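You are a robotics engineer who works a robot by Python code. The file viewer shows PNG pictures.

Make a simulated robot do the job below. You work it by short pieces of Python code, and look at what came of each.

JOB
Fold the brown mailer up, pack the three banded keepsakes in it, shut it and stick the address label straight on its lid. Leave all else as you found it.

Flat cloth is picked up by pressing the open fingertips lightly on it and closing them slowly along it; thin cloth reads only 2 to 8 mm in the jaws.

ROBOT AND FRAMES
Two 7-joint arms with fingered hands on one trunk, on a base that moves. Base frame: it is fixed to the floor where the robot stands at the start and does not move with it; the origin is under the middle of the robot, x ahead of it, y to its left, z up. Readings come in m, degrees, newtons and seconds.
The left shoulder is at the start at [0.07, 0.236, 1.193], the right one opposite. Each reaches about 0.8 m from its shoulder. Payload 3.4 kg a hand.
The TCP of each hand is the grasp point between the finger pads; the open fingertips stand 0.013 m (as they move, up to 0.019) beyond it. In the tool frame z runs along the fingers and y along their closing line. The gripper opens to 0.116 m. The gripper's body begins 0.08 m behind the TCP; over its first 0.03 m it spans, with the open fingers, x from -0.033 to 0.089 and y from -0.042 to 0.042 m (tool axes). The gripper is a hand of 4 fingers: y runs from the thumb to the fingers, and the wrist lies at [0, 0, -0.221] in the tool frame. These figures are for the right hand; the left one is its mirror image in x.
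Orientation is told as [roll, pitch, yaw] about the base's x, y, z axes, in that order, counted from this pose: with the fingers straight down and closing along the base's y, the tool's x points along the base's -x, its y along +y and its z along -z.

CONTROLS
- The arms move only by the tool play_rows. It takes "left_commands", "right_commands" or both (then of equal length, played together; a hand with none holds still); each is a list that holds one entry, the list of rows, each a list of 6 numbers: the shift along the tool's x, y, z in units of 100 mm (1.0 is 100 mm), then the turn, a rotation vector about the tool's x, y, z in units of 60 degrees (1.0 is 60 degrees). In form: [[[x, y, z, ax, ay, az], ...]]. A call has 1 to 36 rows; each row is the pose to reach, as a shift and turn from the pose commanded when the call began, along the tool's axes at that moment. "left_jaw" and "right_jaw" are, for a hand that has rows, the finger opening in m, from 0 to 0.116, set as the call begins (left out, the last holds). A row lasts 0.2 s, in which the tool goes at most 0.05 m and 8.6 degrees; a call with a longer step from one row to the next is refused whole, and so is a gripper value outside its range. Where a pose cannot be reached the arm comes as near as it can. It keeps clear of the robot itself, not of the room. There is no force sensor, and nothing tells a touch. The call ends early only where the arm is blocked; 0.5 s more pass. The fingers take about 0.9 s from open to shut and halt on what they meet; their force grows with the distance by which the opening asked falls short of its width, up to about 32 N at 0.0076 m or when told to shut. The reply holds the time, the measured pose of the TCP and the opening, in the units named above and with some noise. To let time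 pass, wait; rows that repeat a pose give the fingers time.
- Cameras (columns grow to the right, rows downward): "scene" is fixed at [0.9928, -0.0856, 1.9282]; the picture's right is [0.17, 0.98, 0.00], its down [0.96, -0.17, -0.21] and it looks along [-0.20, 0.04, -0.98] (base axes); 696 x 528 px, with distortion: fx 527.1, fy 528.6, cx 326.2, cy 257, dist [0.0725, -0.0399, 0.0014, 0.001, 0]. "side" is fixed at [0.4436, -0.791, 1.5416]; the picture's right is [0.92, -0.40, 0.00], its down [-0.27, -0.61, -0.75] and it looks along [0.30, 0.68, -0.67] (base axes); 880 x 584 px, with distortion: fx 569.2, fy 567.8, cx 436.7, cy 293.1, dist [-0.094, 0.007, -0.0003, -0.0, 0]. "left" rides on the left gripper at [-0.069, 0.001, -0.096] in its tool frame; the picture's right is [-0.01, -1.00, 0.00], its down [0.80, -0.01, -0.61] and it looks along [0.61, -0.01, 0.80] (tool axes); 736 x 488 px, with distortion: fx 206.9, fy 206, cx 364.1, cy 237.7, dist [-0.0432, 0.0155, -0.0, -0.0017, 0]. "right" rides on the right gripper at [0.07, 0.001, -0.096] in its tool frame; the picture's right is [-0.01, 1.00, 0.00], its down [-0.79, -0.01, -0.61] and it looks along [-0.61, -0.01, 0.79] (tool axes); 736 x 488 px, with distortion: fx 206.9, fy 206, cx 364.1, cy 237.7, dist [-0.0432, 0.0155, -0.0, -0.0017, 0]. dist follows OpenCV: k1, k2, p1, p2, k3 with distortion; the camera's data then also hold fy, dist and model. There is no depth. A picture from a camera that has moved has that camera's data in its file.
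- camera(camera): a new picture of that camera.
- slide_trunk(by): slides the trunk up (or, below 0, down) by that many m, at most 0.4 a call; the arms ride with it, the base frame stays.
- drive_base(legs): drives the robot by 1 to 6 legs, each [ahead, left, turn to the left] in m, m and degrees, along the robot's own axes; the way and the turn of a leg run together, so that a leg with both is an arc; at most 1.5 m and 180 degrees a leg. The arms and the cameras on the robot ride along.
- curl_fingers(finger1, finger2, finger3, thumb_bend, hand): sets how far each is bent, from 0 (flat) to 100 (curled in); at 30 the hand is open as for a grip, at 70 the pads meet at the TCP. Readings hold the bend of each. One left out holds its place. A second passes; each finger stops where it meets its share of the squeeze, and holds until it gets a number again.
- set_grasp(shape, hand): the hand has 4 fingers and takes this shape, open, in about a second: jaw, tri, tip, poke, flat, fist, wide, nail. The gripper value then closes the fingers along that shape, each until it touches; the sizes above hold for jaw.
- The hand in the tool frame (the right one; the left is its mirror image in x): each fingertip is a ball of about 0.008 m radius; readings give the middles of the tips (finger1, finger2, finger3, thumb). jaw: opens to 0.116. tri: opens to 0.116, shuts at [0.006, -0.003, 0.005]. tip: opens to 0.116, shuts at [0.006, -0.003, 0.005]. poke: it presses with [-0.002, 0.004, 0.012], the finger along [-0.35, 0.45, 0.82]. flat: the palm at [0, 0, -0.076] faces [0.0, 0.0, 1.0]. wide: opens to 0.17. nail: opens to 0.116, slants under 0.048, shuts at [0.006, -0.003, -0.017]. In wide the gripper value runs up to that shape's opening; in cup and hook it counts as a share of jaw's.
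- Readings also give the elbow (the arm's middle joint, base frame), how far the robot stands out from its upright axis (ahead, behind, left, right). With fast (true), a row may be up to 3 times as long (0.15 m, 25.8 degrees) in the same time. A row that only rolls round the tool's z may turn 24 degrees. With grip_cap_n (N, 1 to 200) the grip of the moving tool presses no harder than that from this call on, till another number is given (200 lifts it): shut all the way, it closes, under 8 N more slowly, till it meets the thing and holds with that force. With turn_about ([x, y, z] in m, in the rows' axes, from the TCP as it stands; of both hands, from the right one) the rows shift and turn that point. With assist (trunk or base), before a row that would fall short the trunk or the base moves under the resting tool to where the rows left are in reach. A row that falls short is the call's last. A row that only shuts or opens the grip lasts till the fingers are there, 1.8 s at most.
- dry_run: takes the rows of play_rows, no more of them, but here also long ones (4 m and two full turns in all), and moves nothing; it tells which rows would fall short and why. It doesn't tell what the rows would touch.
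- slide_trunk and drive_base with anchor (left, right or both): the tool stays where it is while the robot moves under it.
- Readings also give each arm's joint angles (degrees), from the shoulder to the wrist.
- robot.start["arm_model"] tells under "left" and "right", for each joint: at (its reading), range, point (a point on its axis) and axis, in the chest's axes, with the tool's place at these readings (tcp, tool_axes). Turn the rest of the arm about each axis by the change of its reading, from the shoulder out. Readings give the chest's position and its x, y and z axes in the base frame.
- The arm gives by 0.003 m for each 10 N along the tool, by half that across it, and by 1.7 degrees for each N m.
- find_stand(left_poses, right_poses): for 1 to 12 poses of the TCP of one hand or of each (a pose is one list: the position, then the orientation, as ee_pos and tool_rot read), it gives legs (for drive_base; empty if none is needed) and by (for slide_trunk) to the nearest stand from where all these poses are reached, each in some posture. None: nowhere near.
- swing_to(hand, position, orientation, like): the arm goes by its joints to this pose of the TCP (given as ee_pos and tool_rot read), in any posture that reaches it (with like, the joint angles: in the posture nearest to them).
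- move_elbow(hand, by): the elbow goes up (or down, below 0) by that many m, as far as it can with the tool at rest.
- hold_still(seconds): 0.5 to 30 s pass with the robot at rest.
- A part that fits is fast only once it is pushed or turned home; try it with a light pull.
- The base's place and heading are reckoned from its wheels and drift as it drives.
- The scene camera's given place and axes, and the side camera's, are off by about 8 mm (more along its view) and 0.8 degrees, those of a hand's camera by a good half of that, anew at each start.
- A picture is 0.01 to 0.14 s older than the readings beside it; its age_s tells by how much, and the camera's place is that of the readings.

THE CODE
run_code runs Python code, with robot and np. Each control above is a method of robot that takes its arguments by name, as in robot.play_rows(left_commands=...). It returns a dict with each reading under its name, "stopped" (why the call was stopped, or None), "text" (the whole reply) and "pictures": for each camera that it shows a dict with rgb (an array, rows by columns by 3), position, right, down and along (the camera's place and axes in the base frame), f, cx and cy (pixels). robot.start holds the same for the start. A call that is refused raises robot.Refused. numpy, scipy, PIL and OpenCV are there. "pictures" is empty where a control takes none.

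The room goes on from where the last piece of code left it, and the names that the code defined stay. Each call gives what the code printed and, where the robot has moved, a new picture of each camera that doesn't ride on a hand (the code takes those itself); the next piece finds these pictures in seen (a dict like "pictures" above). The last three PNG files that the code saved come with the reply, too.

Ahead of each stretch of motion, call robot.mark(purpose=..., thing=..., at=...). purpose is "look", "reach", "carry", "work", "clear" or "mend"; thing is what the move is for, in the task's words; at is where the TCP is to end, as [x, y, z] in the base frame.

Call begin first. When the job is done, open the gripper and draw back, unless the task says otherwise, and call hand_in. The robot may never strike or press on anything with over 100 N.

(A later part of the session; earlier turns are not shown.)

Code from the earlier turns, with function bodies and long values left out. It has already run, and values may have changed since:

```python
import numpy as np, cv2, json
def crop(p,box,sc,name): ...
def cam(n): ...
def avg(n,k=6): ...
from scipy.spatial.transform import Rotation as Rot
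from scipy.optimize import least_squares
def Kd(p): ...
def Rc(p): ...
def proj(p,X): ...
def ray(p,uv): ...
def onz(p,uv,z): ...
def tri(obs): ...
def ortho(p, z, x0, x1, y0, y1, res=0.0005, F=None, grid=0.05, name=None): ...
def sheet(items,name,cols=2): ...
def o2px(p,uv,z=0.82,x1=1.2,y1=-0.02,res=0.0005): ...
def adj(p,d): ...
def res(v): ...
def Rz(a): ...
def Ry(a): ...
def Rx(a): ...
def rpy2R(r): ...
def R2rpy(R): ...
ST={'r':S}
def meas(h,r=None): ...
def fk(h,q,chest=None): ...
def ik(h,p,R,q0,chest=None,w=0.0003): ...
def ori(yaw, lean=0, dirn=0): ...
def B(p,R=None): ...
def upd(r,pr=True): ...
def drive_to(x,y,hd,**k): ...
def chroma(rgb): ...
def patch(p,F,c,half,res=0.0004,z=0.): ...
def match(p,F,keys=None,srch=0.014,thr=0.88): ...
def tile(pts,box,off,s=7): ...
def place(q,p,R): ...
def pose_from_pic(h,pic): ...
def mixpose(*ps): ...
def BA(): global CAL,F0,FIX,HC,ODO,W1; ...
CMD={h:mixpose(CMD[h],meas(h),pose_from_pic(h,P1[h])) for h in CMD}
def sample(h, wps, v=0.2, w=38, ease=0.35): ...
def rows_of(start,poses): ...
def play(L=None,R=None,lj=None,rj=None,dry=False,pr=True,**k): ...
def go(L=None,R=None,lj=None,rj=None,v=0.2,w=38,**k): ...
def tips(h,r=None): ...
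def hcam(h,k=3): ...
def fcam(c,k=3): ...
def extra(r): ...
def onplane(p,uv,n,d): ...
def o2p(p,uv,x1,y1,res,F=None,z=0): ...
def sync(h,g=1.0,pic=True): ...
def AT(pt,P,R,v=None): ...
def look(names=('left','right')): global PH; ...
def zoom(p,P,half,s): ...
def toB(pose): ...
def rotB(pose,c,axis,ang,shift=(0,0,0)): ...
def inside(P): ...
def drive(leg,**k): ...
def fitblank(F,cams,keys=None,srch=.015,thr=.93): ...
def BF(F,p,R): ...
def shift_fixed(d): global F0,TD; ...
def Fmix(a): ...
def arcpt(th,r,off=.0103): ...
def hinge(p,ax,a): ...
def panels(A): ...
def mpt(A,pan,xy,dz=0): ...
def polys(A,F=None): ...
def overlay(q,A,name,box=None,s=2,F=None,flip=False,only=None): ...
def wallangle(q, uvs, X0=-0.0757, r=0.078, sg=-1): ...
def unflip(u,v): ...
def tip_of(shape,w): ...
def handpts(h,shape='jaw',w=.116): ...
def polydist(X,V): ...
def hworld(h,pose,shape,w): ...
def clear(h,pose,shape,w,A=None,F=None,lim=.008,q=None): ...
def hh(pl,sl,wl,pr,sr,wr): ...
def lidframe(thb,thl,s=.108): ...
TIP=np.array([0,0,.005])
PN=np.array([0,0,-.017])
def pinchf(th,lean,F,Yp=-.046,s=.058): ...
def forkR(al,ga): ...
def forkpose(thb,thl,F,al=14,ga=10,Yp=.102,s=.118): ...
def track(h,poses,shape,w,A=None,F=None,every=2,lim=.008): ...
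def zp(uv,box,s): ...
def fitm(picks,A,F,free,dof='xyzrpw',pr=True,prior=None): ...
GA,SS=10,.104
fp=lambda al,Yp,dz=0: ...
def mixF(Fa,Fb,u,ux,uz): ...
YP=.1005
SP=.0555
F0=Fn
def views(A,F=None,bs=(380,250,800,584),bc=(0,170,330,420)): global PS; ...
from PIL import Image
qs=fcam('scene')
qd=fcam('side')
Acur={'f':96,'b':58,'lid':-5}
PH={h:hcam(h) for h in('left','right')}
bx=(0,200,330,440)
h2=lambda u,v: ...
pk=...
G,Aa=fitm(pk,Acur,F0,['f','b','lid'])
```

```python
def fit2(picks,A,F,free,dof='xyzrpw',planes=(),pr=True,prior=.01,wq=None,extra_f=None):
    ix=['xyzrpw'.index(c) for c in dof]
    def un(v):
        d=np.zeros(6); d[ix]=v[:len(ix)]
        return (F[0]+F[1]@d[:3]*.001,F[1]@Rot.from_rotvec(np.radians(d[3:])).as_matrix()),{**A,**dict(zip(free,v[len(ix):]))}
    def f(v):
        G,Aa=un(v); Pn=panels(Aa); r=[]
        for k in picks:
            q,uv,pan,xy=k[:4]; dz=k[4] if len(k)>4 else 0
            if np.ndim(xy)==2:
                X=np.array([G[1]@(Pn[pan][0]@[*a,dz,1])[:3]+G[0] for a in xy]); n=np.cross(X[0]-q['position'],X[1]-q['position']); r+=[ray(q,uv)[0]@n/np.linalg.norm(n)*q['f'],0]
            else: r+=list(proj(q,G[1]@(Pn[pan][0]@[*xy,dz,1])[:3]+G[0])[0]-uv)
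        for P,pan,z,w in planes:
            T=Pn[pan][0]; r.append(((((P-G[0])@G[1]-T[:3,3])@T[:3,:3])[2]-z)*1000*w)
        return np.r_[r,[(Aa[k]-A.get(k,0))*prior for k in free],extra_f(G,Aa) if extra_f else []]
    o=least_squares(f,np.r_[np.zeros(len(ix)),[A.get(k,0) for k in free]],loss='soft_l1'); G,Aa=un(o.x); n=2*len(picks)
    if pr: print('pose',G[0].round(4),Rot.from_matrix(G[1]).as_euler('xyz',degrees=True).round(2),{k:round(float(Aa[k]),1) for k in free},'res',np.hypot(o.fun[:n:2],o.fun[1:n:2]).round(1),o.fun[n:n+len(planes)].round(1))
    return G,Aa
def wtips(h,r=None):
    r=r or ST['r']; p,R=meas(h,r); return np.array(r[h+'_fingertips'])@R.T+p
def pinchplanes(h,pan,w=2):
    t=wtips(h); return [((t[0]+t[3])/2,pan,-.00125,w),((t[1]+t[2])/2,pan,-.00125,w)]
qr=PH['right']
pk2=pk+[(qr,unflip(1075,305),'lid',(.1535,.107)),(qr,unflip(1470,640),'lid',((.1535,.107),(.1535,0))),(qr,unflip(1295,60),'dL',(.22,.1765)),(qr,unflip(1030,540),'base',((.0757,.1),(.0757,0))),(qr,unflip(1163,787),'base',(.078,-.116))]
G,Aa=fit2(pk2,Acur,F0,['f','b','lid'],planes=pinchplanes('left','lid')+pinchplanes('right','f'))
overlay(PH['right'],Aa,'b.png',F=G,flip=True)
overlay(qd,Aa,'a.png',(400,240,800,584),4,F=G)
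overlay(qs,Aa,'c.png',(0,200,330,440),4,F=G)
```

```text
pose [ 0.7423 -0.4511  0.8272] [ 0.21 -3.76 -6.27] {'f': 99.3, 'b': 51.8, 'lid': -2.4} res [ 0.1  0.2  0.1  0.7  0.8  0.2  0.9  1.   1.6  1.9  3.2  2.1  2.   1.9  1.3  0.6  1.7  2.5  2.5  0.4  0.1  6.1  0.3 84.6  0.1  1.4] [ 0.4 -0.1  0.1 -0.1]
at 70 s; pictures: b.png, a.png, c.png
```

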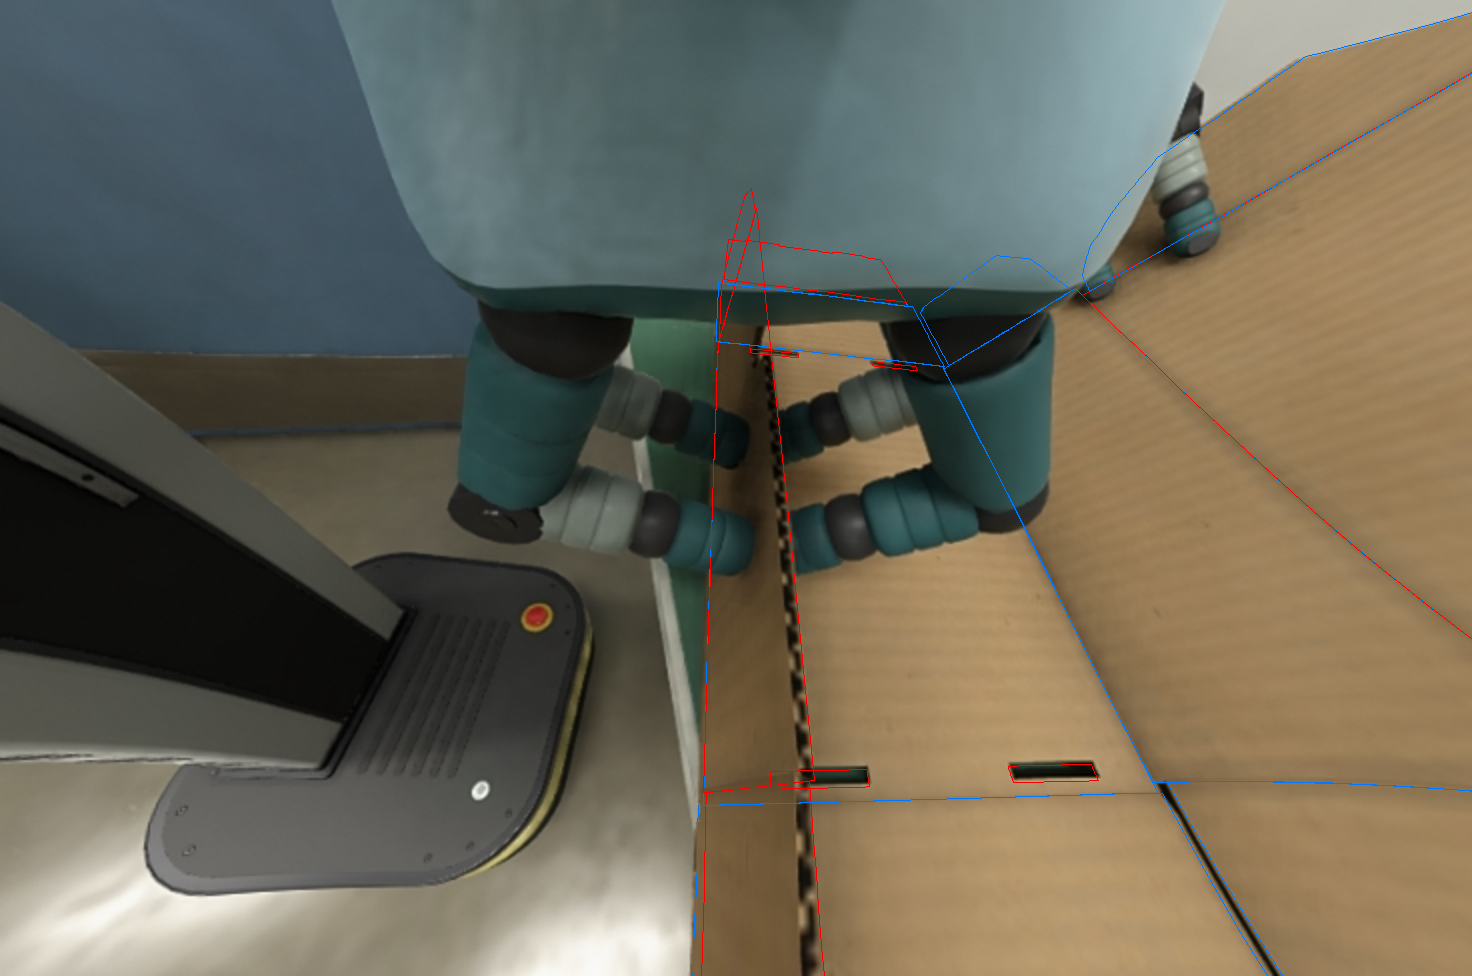

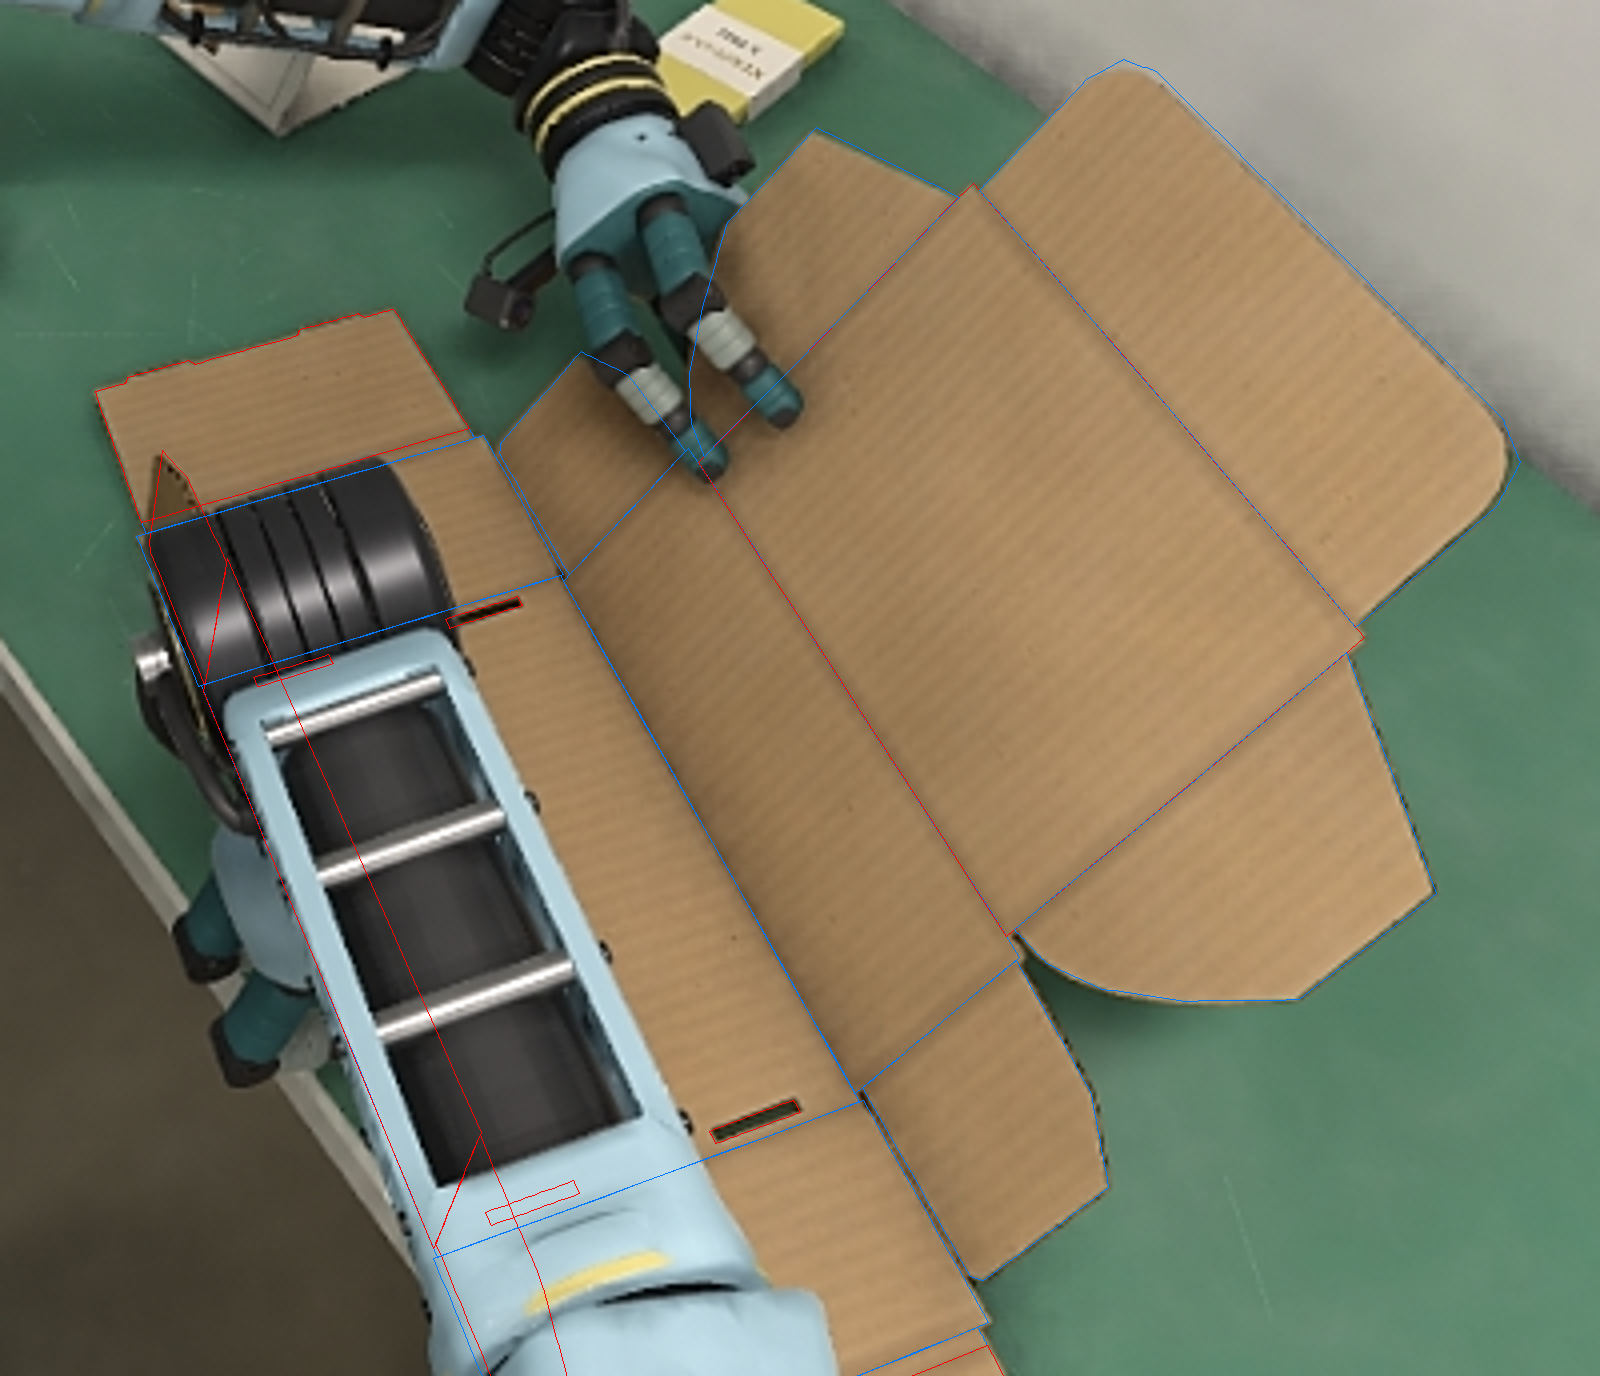

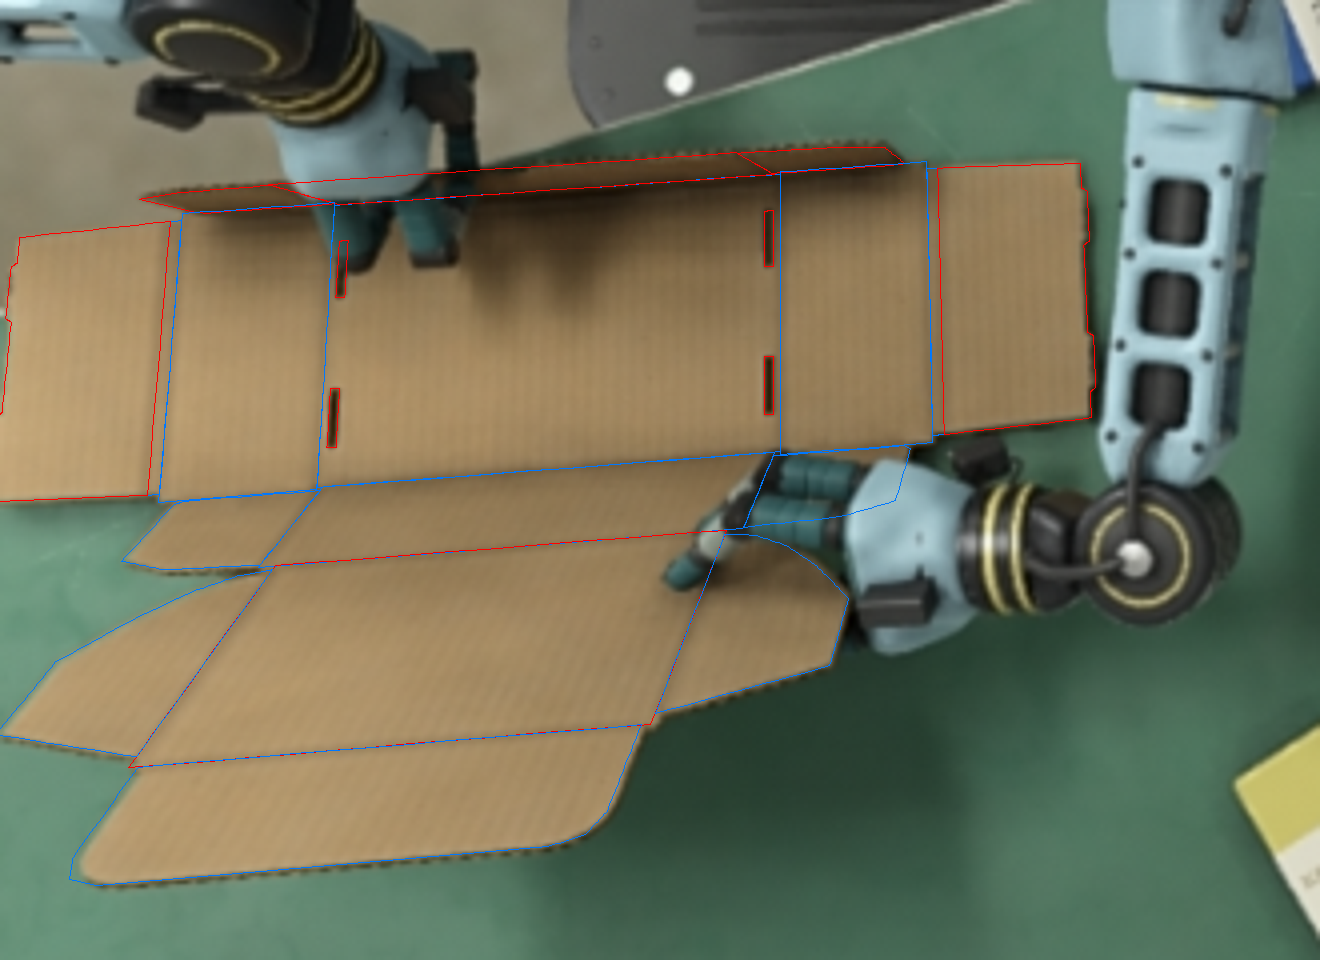

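```python
def flatF(G,z=.8225,piv=(-.0757,0,0)):
    yw=Rot.from_matrix(G[1]).as_euler('xyz',degrees=True)[2]; R=Rz(yw); c=np.array(piv,float); a=G[0]+G[1]@c; a[2]=z
    return a-R@c,R
Ft=flatF(G); print(Ft[0])
def inpanel(pose,G,A,pan):
    T=panels(A)[pan][0]; Rw=G[1]@T[:3,:3]; Pw=G[0]+G[1]@T[:3,3]; return Rw.T@(pose[0]-Pw),Rw.T@pose[1]
p,R=inpanel(meas('left'),G,Aa,'lid'); print('left tip in lid',(p+R@TIP).round(4),'z axis',R[:,2].round(3),'x',R[:,0].round(3),'y',R[:,1].round(3))
print('nominal',forkR(6,10).round(3).T)
p,R=inpanel(CMD['left'],G,Aa,'lid'); print('cmd left tip in lid',(p+R@TIP).round(4),R.round(3).T)
p,R=inpanel(meas('right'),G,Aa,'f'); print('right tip in f',(p+R@PN).round(4),R.round(3).T)
p,R=inpanel(CMD['right'],G,Aa,'f'); print('cmd right tip in f',(p+R@PN).round(4),R.round(3).T)
print(GA,SS,YP,SP)
```

```text
[ 0.7425 -0.4511  0.8225]
left tip in lid [ 0.176   0.0997 -0.0013] z axis [-0.184 -0.98  -0.081] x [ 0.983 -0.184 -0.01 ] y [-0.005 -0.082  0.997]
nominal [[ 0.985 -0.174  0.   ]
 [-0.018 -0.103  0.995]
 [-0.173 -0.979 -0.105]]
cmd left tip in lid [ 0.1735  0.0979 -0.0048] [[ 0.982 -0.189 -0.015]
 [ 0.001 -0.076  0.997]
 [-0.19  -0.979 -0.075]]
right tip in f [-0.1321 -0.0449 -0.0011] [[-0.002 -1.    -0.015]
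 [ 0.281  0.014 -0.96 ]
 [ 0.96  -0.006  0.281]]
cmd right tip in f [-0.1315 -0.0433  0.0027] [[-0.001 -1.    -0.031]
 [ 0.292  0.029 -0.956]
 [ 0.956 -0.01   0.292]]
10 0.104 0.1005 0.0555
at 70 s; pictures: none, as the robot has not moved
```

```python
F0=Ft
from scipy.interpolate import PchipInterpolator as PI
KB=[51.8,75,95,115,138]
sch=lambda v:PI(KB,v)
f_thl=sch([-2.4,-8,-12,-14,-15]); f_thf=sch([99.3,100,100,92,78]); f_lean=sch([10.8,12,15,22,28]); f_al=sch([4.7,2,-2,-5,-8]); f_pre=sch([0,.002,.003,.003,.003]); f_u=sch([0,.8,1,1,1])
def bw(th):
    F=mixF(G,Ft,float(f_u(th)),float(f_u(th)),float(f_u(th)))
    L=forkpose(th,float(f_thl(th)),F,float(f_al(th)),10.5,.0997,.1003); Rr=pinchf(float(f_thf(th)),float(f_lean(th))+ (1-float(f_u(th)))*-3.8,F,-.0449,.0564)
    pre=float(f_pre(th)); dn=np.array([0,0,-1.])
    return (L[0]+dn*pre,L[1]),(Rr[0]+dn*pre*.6,Rr[1]),dict(b=th,lid=float(f_thl(th)),f=float(f_thf(th))),F
for h,i in(('left',0),('right',1)):
    m=meas(h); p=bw(51.8)[i]; print(h,((p[0]-m[0])*1000).round(1),np.degrees(Rot.from_matrix(p[1]@m[1].T).as_rotvec()).round(1))
ths=np.linspace(51.8,138,10); W=[bw(t) for t in ths]
track('left',[w[0] for w in W],'jaw',0.002,[w[2] for w in W],[w[3] for w in W],every=1,lim=.006)
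track('right',[w[1] for w in W],'nail',0.002,[w[2] for w in W],[w[3] for w in W],every=1,lim=.012)
print([hh(w[0],'jaw',.002,w[1],'nail',.002) for w in W])
print([ (j['range']) for j in robot.start['arm_model']['left']['joints']] if 'joints' in robot.start['arm_model']['left'] else robot.start['arm_model']['left'].keys())
```

```text
left [0. 0. 0.] [-0.2 -0.5 -0. ]
right [-0.1  0.1  0. ] [0.2 0.  0.8]
  l 0 [ 53.  24. -53.  37. -45.  81.  23.] 0.0 0.0 ['b:tip+c -0', 'lid:tip+n -1', 'dL:tip+c -0']
  l 1 [ 50.  28. -51.  46. -45.  78.  20.] 0.0 0.0 ['b:tip+c -1', 'lid:tip+c -2', 'bL:mid+c 6', 'dL:tip+c -0']
  l 2 [ 46.  31. -50.  53. -45.  75.  15.] 0.0 0.0 ['b:tip+c -2', 'lid:tip+c -2', 'bL:mid+c 5', 'dL:tip+c -1']
  l 3 [ 43.  33. -49.  59. -45.  74.  10.] 0.0 0.0 ['b:tip+c -2', 'lid:tip+n -2', 'bL:mid+c 4', 'dL:tip+c -1']
  l 4 [ 40.  35. -47.  64. -46.  73.   4.] 0.0 0.0 ['b:tip+c -2', 'lid:tip+c -2', 'bL:mid+c 4', 'dL:tip+c -1']
  l 5 [ 37.  38. -46.  70. -47.  71.  -3.] 0.0 0.0 ['b:tip+c -1', 'lid:tip+c -1', 'bL:mid+c 4', 'dL:tip+c -0']
  l 6 [ 33.  40. -44.  75. -48.  69. -10.] 0.0 0.0 ['b:tip+c -1', 'lid:tip+c -1', 'bL:mid+c 4', 'dL:tip+c 0']
  l 7 [ 29.  42. -43.  80. -49.  67. -18.] 0.0 0.0 ['b:tip+c -0', 'lid:tip+c -1', 'bL:mid+c 5', 'dL:tip+c 0']
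  l 8 [ 25.  43. -41.  84. -50.  65. -27.] 0.0 0.0 ['b:tip-c -0', 'lid:tip+n -0', 'bL:mid+c 5', 'dL:tip+c 1']
  l 9 [ 21.  44. -39.  87. -52.  62. -36.] 0.0 0.0 ['b:tip-c -0', 'lid:tip-c -0', 'bL:mid+c 5', 'dL:tip+c 1']
  r 0 [  72.   33.  -95.  120. -122.   84.   87.] 0.0 0.0 ['f:tip-c -2']
  r 1 [  72.   33.  -95.  119. -122.   84.   87.] 0.0 0.0 ['f:tip-n -2']
  r 2 [  72.   33.  -95.  120. -123.   84.   87.] 0.0 0.0 ['f:tip-c -2']
  r 3 [  72.   33.  -96.  120. -124.   84.   87.] 0.0 0.0 ['f:tip-c -2']
  r 4 [  72.   33.  -96.  121. -126.   84.   88.] 0.0 0.0 ['f:tip-n -2']
  r 5 [  71.   34.  -97.  122. -129.   84.   90.] 0.0 0.0 ['f:tip-c -2']
  r 6 [  71.   34.  -98.  125. -134.   85.   93.] 0.0 0.0 ['f:tip-n -2']
  r 7 [  71.   34. -100.  127. -139.   86.   96.] 0.0 0.0 ['f:tip-c -2']
  r 8 [  70.   34. -102.  129. -143.   87.   99.] 0.0 0.0 ['f:tip-n -2']
  r 9 [  70.   34. -103.  131. -147.   88.  101.] 0.0 0.0 ['f:tip-n -2']
['tip+c/mid-n 170', 'tip+c/mid-n 161', 'tip+c/mid-n 153', 'tip+c/mid-n 145', 'tip+c/mid-n 138', 'tip+n/mid-n 129', 'tip+n/mid-n 122', 'tip+n/mid-n 116', 'tip+n/mid-n 113', 'tip+n/mid-n 112']
dict_keys(['at', 'range', 'point', 'axis', 'slides', 'tcp', 'tool_axes'])
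at 70 s; pictures: none, as the robot has not moved
```

```python
def ease(a,b,n,e=.25):
    t=np.linspace(0,1,n+1)[1:]; s=np.where(t<e,t**2/(2*e),np.where(t>1-e,1-e-(1-t)**2/(2*e),t-e/2))/(1-e); return a+(b-a)*s
print(robot.start['arm_model']['right']['range'])
W=[bw(t) for t in ease(51.8,105,12)]
# the rows start from the commanded poses: keep the present tracking offsets
offL=CMD['left'][0]-meas('left')[0]; offR=CMD['right'][0]-meas('right')[0]; print(offL,offR)
Ls=[(w[0][0]+offL*.7,w[0][1]) for w in W]; Rs=[(w[1][0]+offR*.5,w[1][1]) for w in W]
robot.mark(purpose='work',thing='brown mailer: back wall',at=[float(x) for x in Ls[-1][0]])
r=play(Ls,Rs)
Acur=W[-1][2]; PS={c:fcam(c) for c in('scene','side')}; PH={h:hcam(h) for h in('left','right')}
overlay(PH['right'],Acur,'b.png',F=F0,flip=True)
overlay(PS['side'],Acur,'a.png',(400,240,800,584),4,F=F0)
overlay(PS['scene'],Acur,'c.png',(0,200,330,440),4,F=F0)
print(Acur)
```

```text
[[-66.0, 170.0], [-23.0, 147.0], [-147.0, 147.0], [2.0, 144.0], [-164.0, 164.0], [-115.0, 115.0], [-172.0, 172.0]]
[ 0.0011 -0.0019 -0.0041] [ 0.0041  0.0011 -0.0009]
left B [0.0569 0.105  0.1002] err mm [-0.4  1.6  7.5] rot [-0.1 -0.8  0.4] open 0.0007 q [ 35.  40. -45.  74. -47.  69.  -6.]
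right B [-0.069  -0.0458  0.0413] err mm [-6.4 -1.6  3.6] rot [0.2 1.  0.3] open 0.0 q [  71.   34.  -97.  124. -130.   85.   91.]
t 72.8 stopped None
{'b': np.float64(105.0), 'lid': -13.180417259364628, 'f': 97.20111731843576}
at 73 s; pictures: scene, side, b.png, a.png, c.png
```

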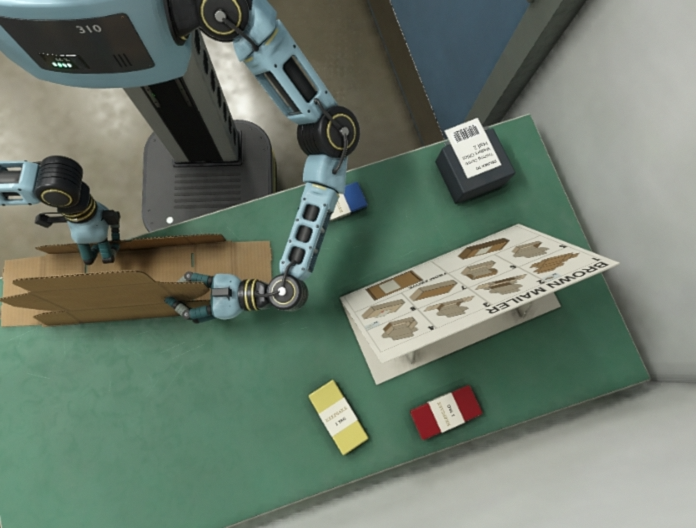

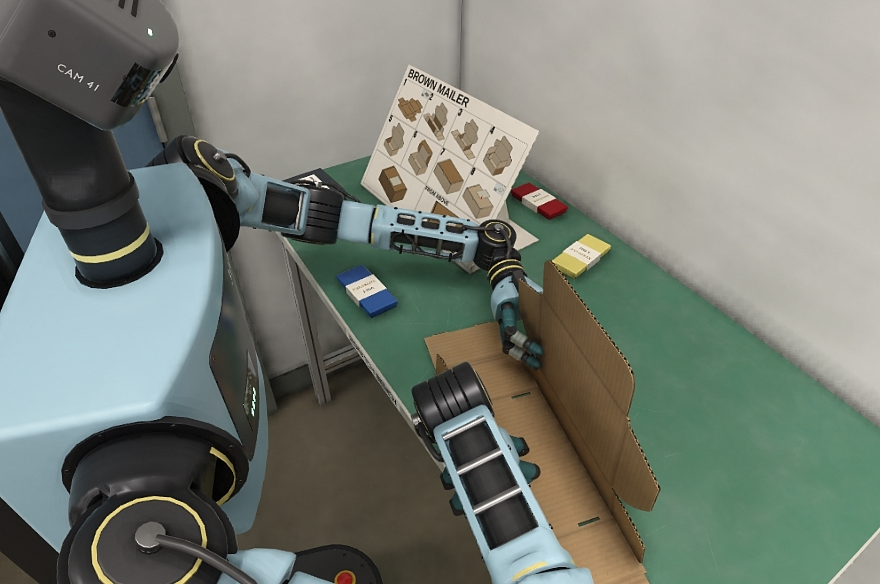

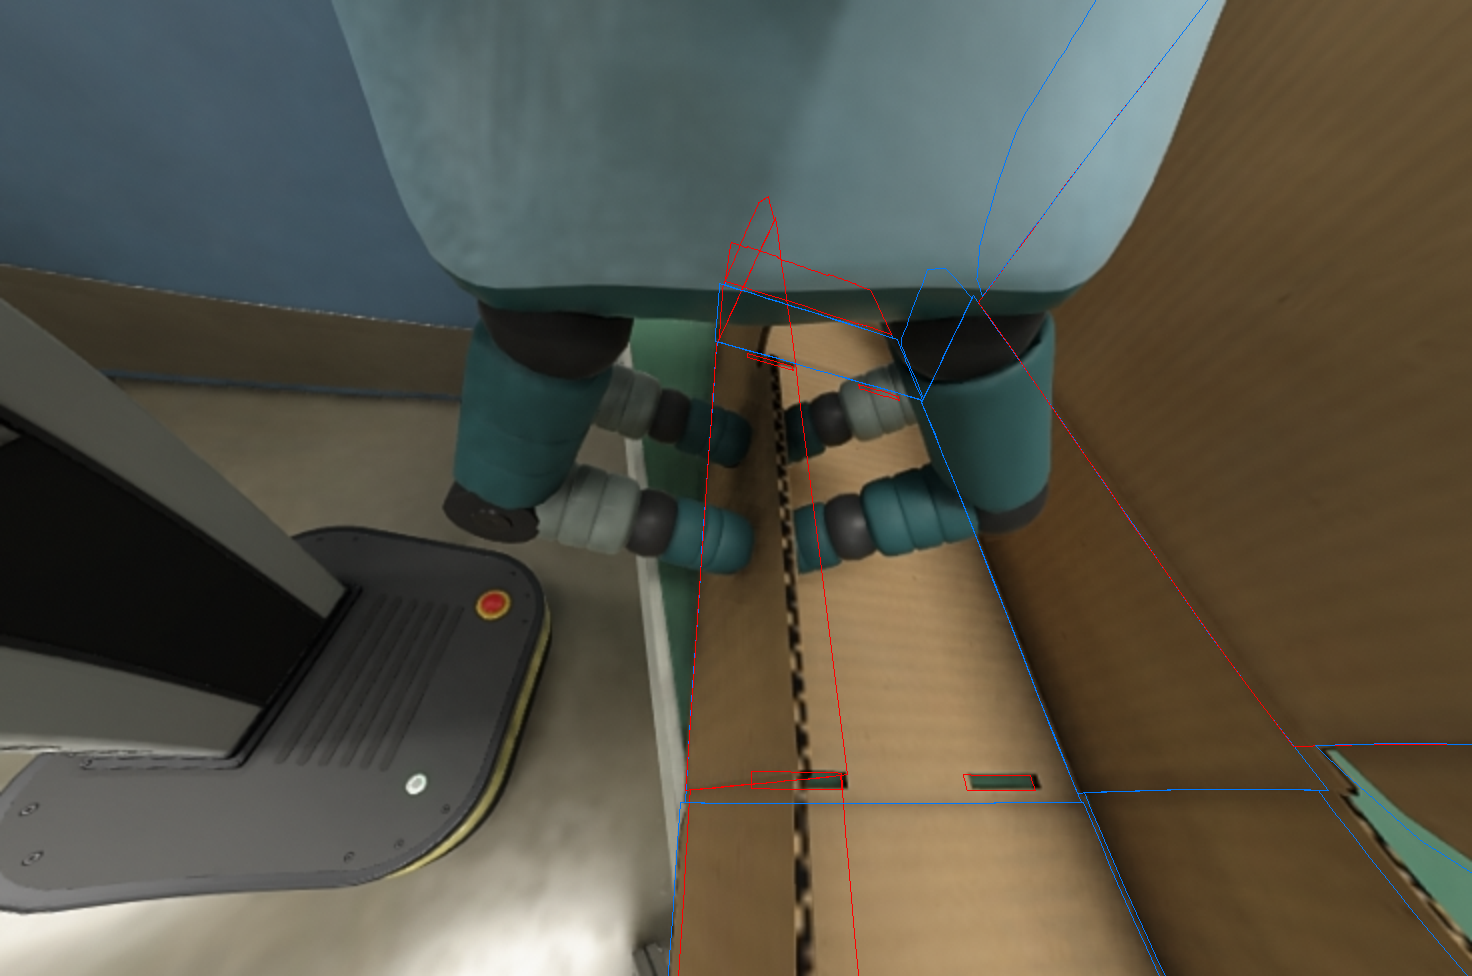

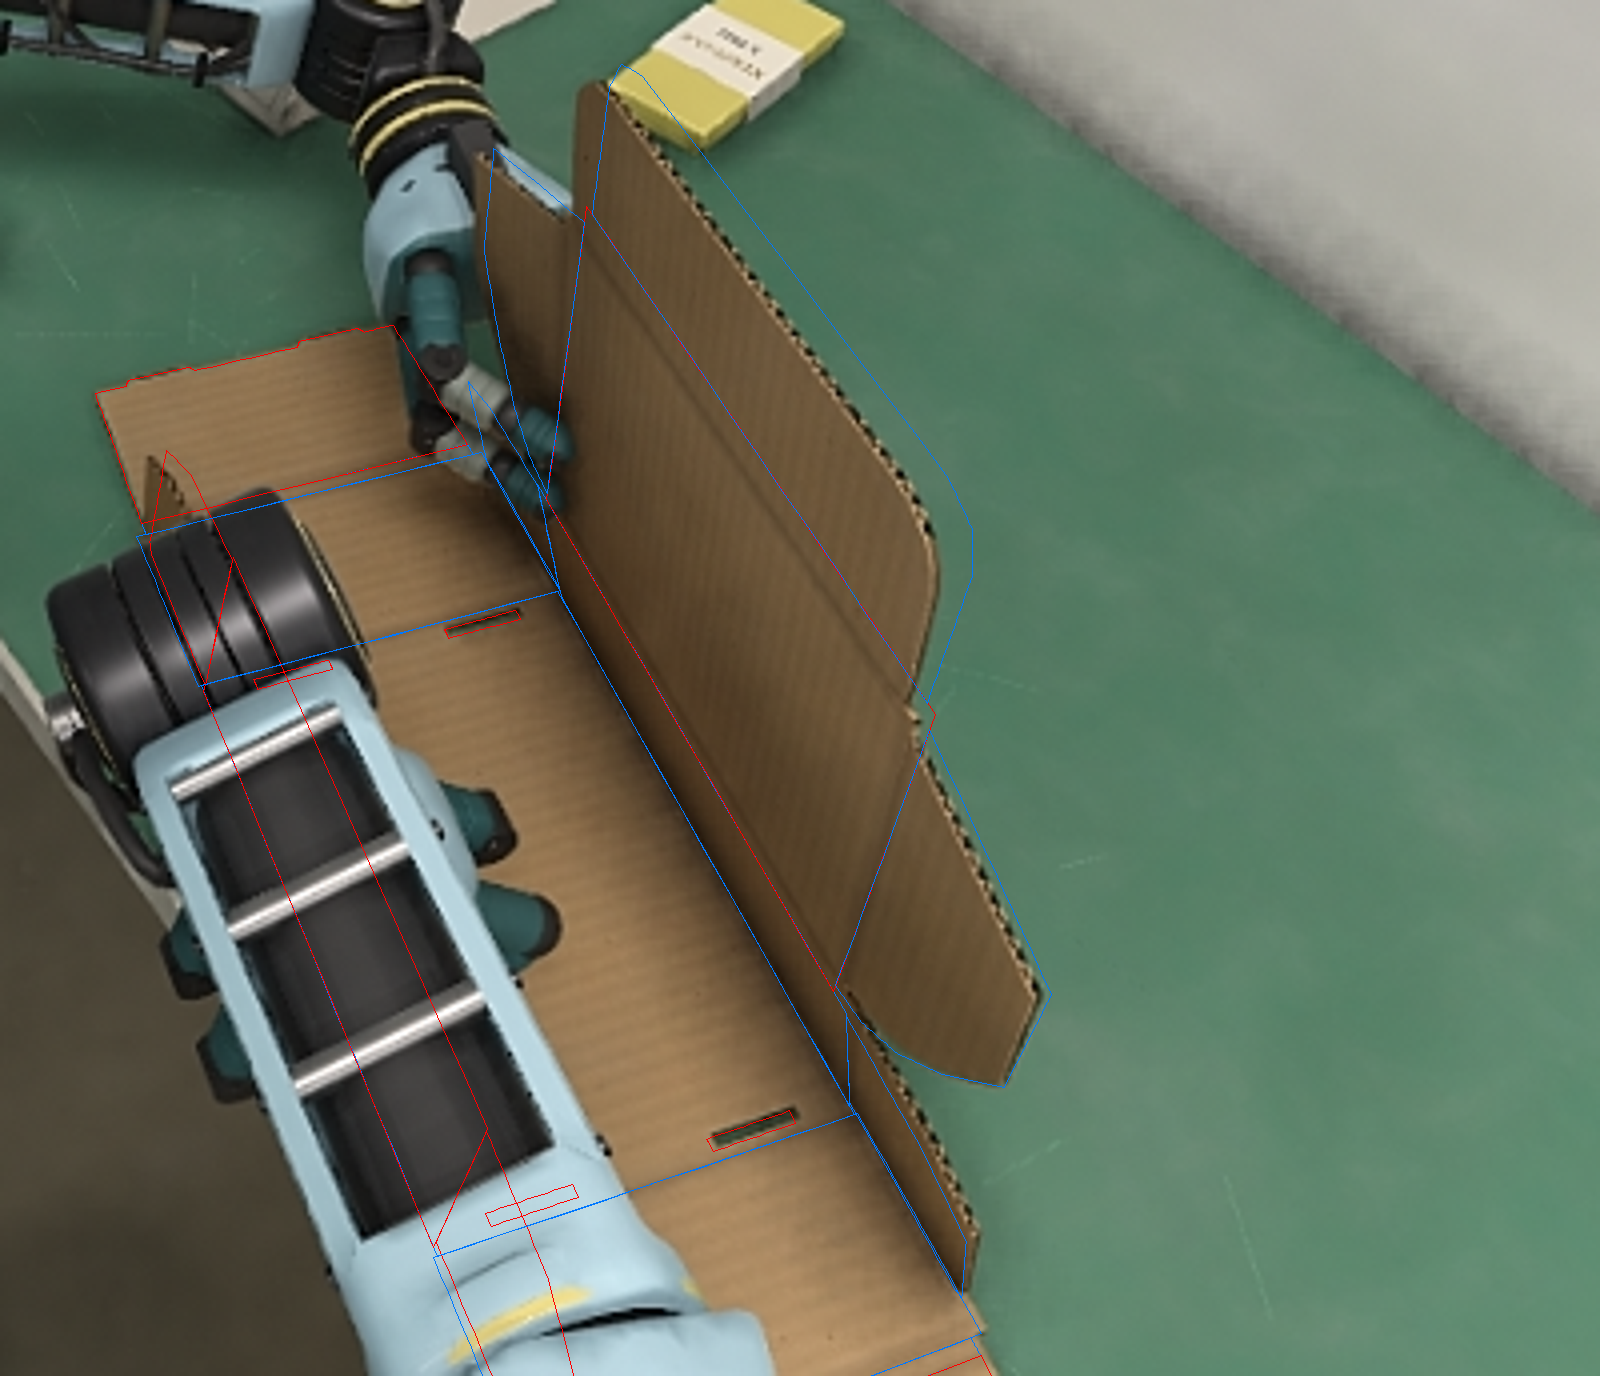

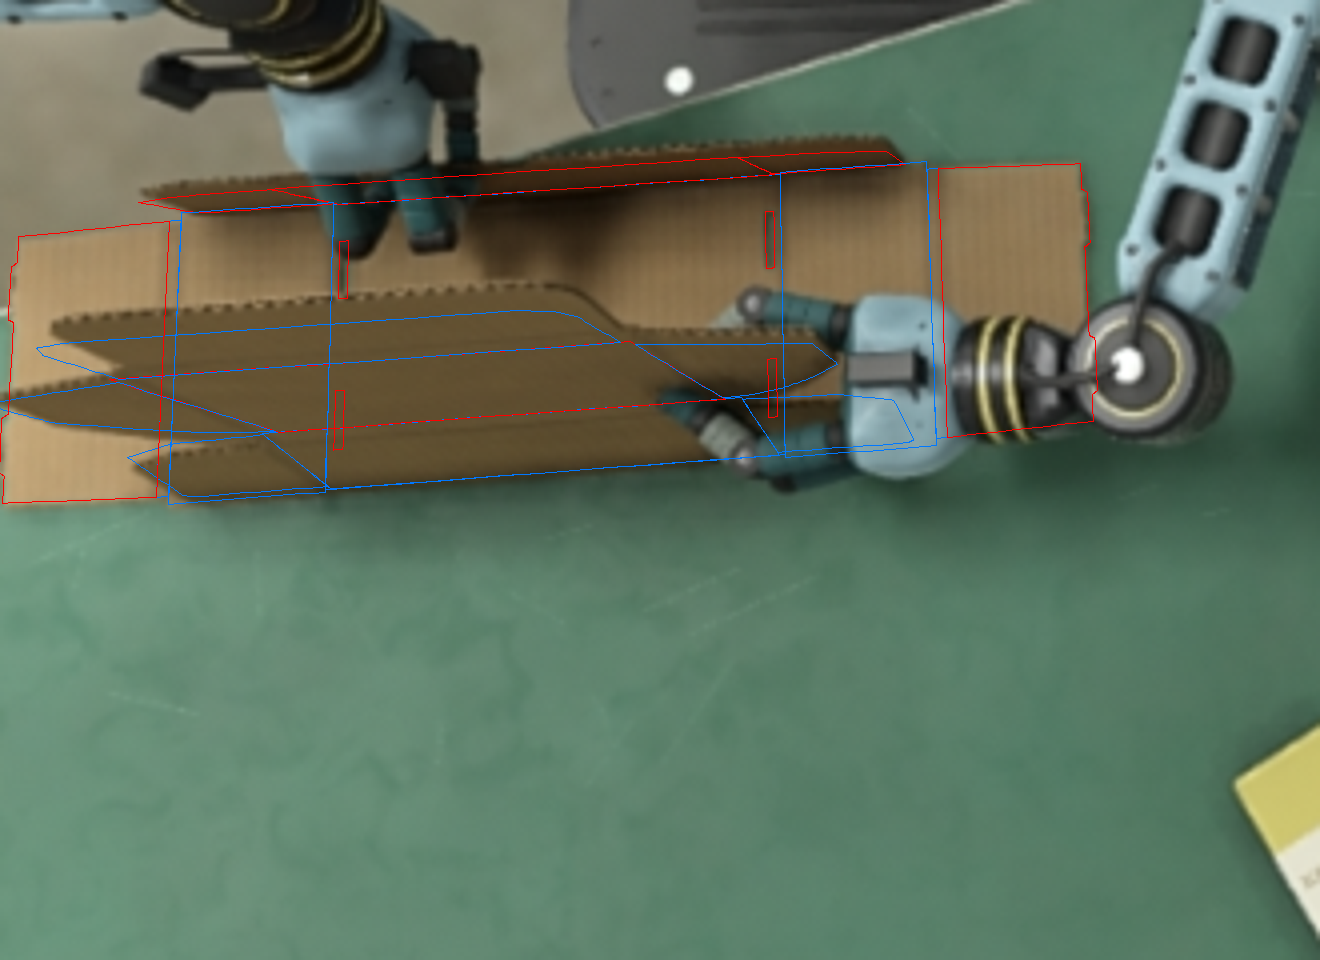

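```python
KB=[51.8,75,95,105,120,140]
f_thl=sch([-2.4,-8,-12,-13.2,-15,-17]); f_thf=sch([99.3,100,100,97.2,86,74]); f_lean=sch([10.8,12,15,18.3,26,35]); f_al=sch([4.7,2,-2,-3.6,-5.5,-8]); f_pre=sch([0,.002,.003,.003,.002,.001]); f_u=sch([0,.8,1,1,1,1])
W=[bw(t) for t in ease(105,140,9)]
Ls=[(w[0][0]+offL*.7,w[0][1]) for w in W]; Rs=[(w[1][0]+offR*.5,w[1][1]) for w in W]
Ach=[{**w[2],'lid':w[2]['lid']+5,'b':w[2]['b']-2} for w in W]
track('right',Rs,'nail',0.002,Ach,F0,every=2,lim=.03)
track('left',Ls,'jaw',0.002,None,None,every=4,lim=.03)
```

```text
r 0 [  71.   34.  -98.  123. -132.   84.   91.] 0.0 0.0 ['f:tip+n -1']
  r 2 [  71.   34. -100.  126. -138.   85.   95.] 0.0 0.0 ['f:tip+c -1']
  r 4 [  70.   34. -102.  129. -146.   87.  100.] 0.0 0.0 ['f:tip+c -1']
  r 6 [  69.   33. -105.  132. -154.   90.  103.] 0.0 0.0 ['f:tip+c -1']
  r 8 [  68.   33. -107.  132. -157.   91.  104.] 0.0 0.0 ['f:tip+c -1', 'lid:mid-n 21']
  l 0 [ 35.  38. -45.  71. -47.  70.  -8.] 0.0 0.0 ['table:cam 22']
  l 4 [ 28.  42. -42.  81. -50.  66. -23.] 0.0 0.0 ['table:cam 17']
  l 8 [ 22.  44. -40.  86. -52.  63. -36.] 0.0 0.0 ['table:cam 12']
at 73 s; pictures: none, as the robot has not moved
```

```python
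robot.mark(purpose='work',thing='brown mailer: back wall',at=[float(x) for x in Ls[-1][0]])
r=play(Ls,Rs)
def snap(A,F=None,hand='right',bs=(400,240,800,584),bc=(0,170,330,410)):
    global PS,PH
    F=F or F0
    PS={c:fcam(c) for c in('scene','side')}; PH={h:hcam(h) for h in('left','right')}
    overlay(PH[hand],A,'b.png',F=F,flip=True); overlay(PS['side'],A,'a.png',bs,3,F=F); overlay(PS['scene'],A,'c.png',bc,4,F=F)
Acur=Ach[-1]; snap(Acur); print(Acur)
```

```text
left B [0.0074 0.1049 0.0719] err mm [1.5 1.5 5.1] rot [-0.1 -1.   0.7] open 0.0015 q [ 20.  46. -39.  90. -52.  60. -36.]
right B [-0.0815 -0.0459  0.0382] err mm [-0.8 -1.7 -0.7] rot [-0.1  0.6  0.2] open 0.0 q [  69.   33. -108.  134. -156.   91.  105.]
t 75.1 stopped None
{'b': np.float64(138.0), 'lid': -12.0, 'f': 74.0}
at 75 s; pictures: scene, side, b.png, a.png, c.png
```

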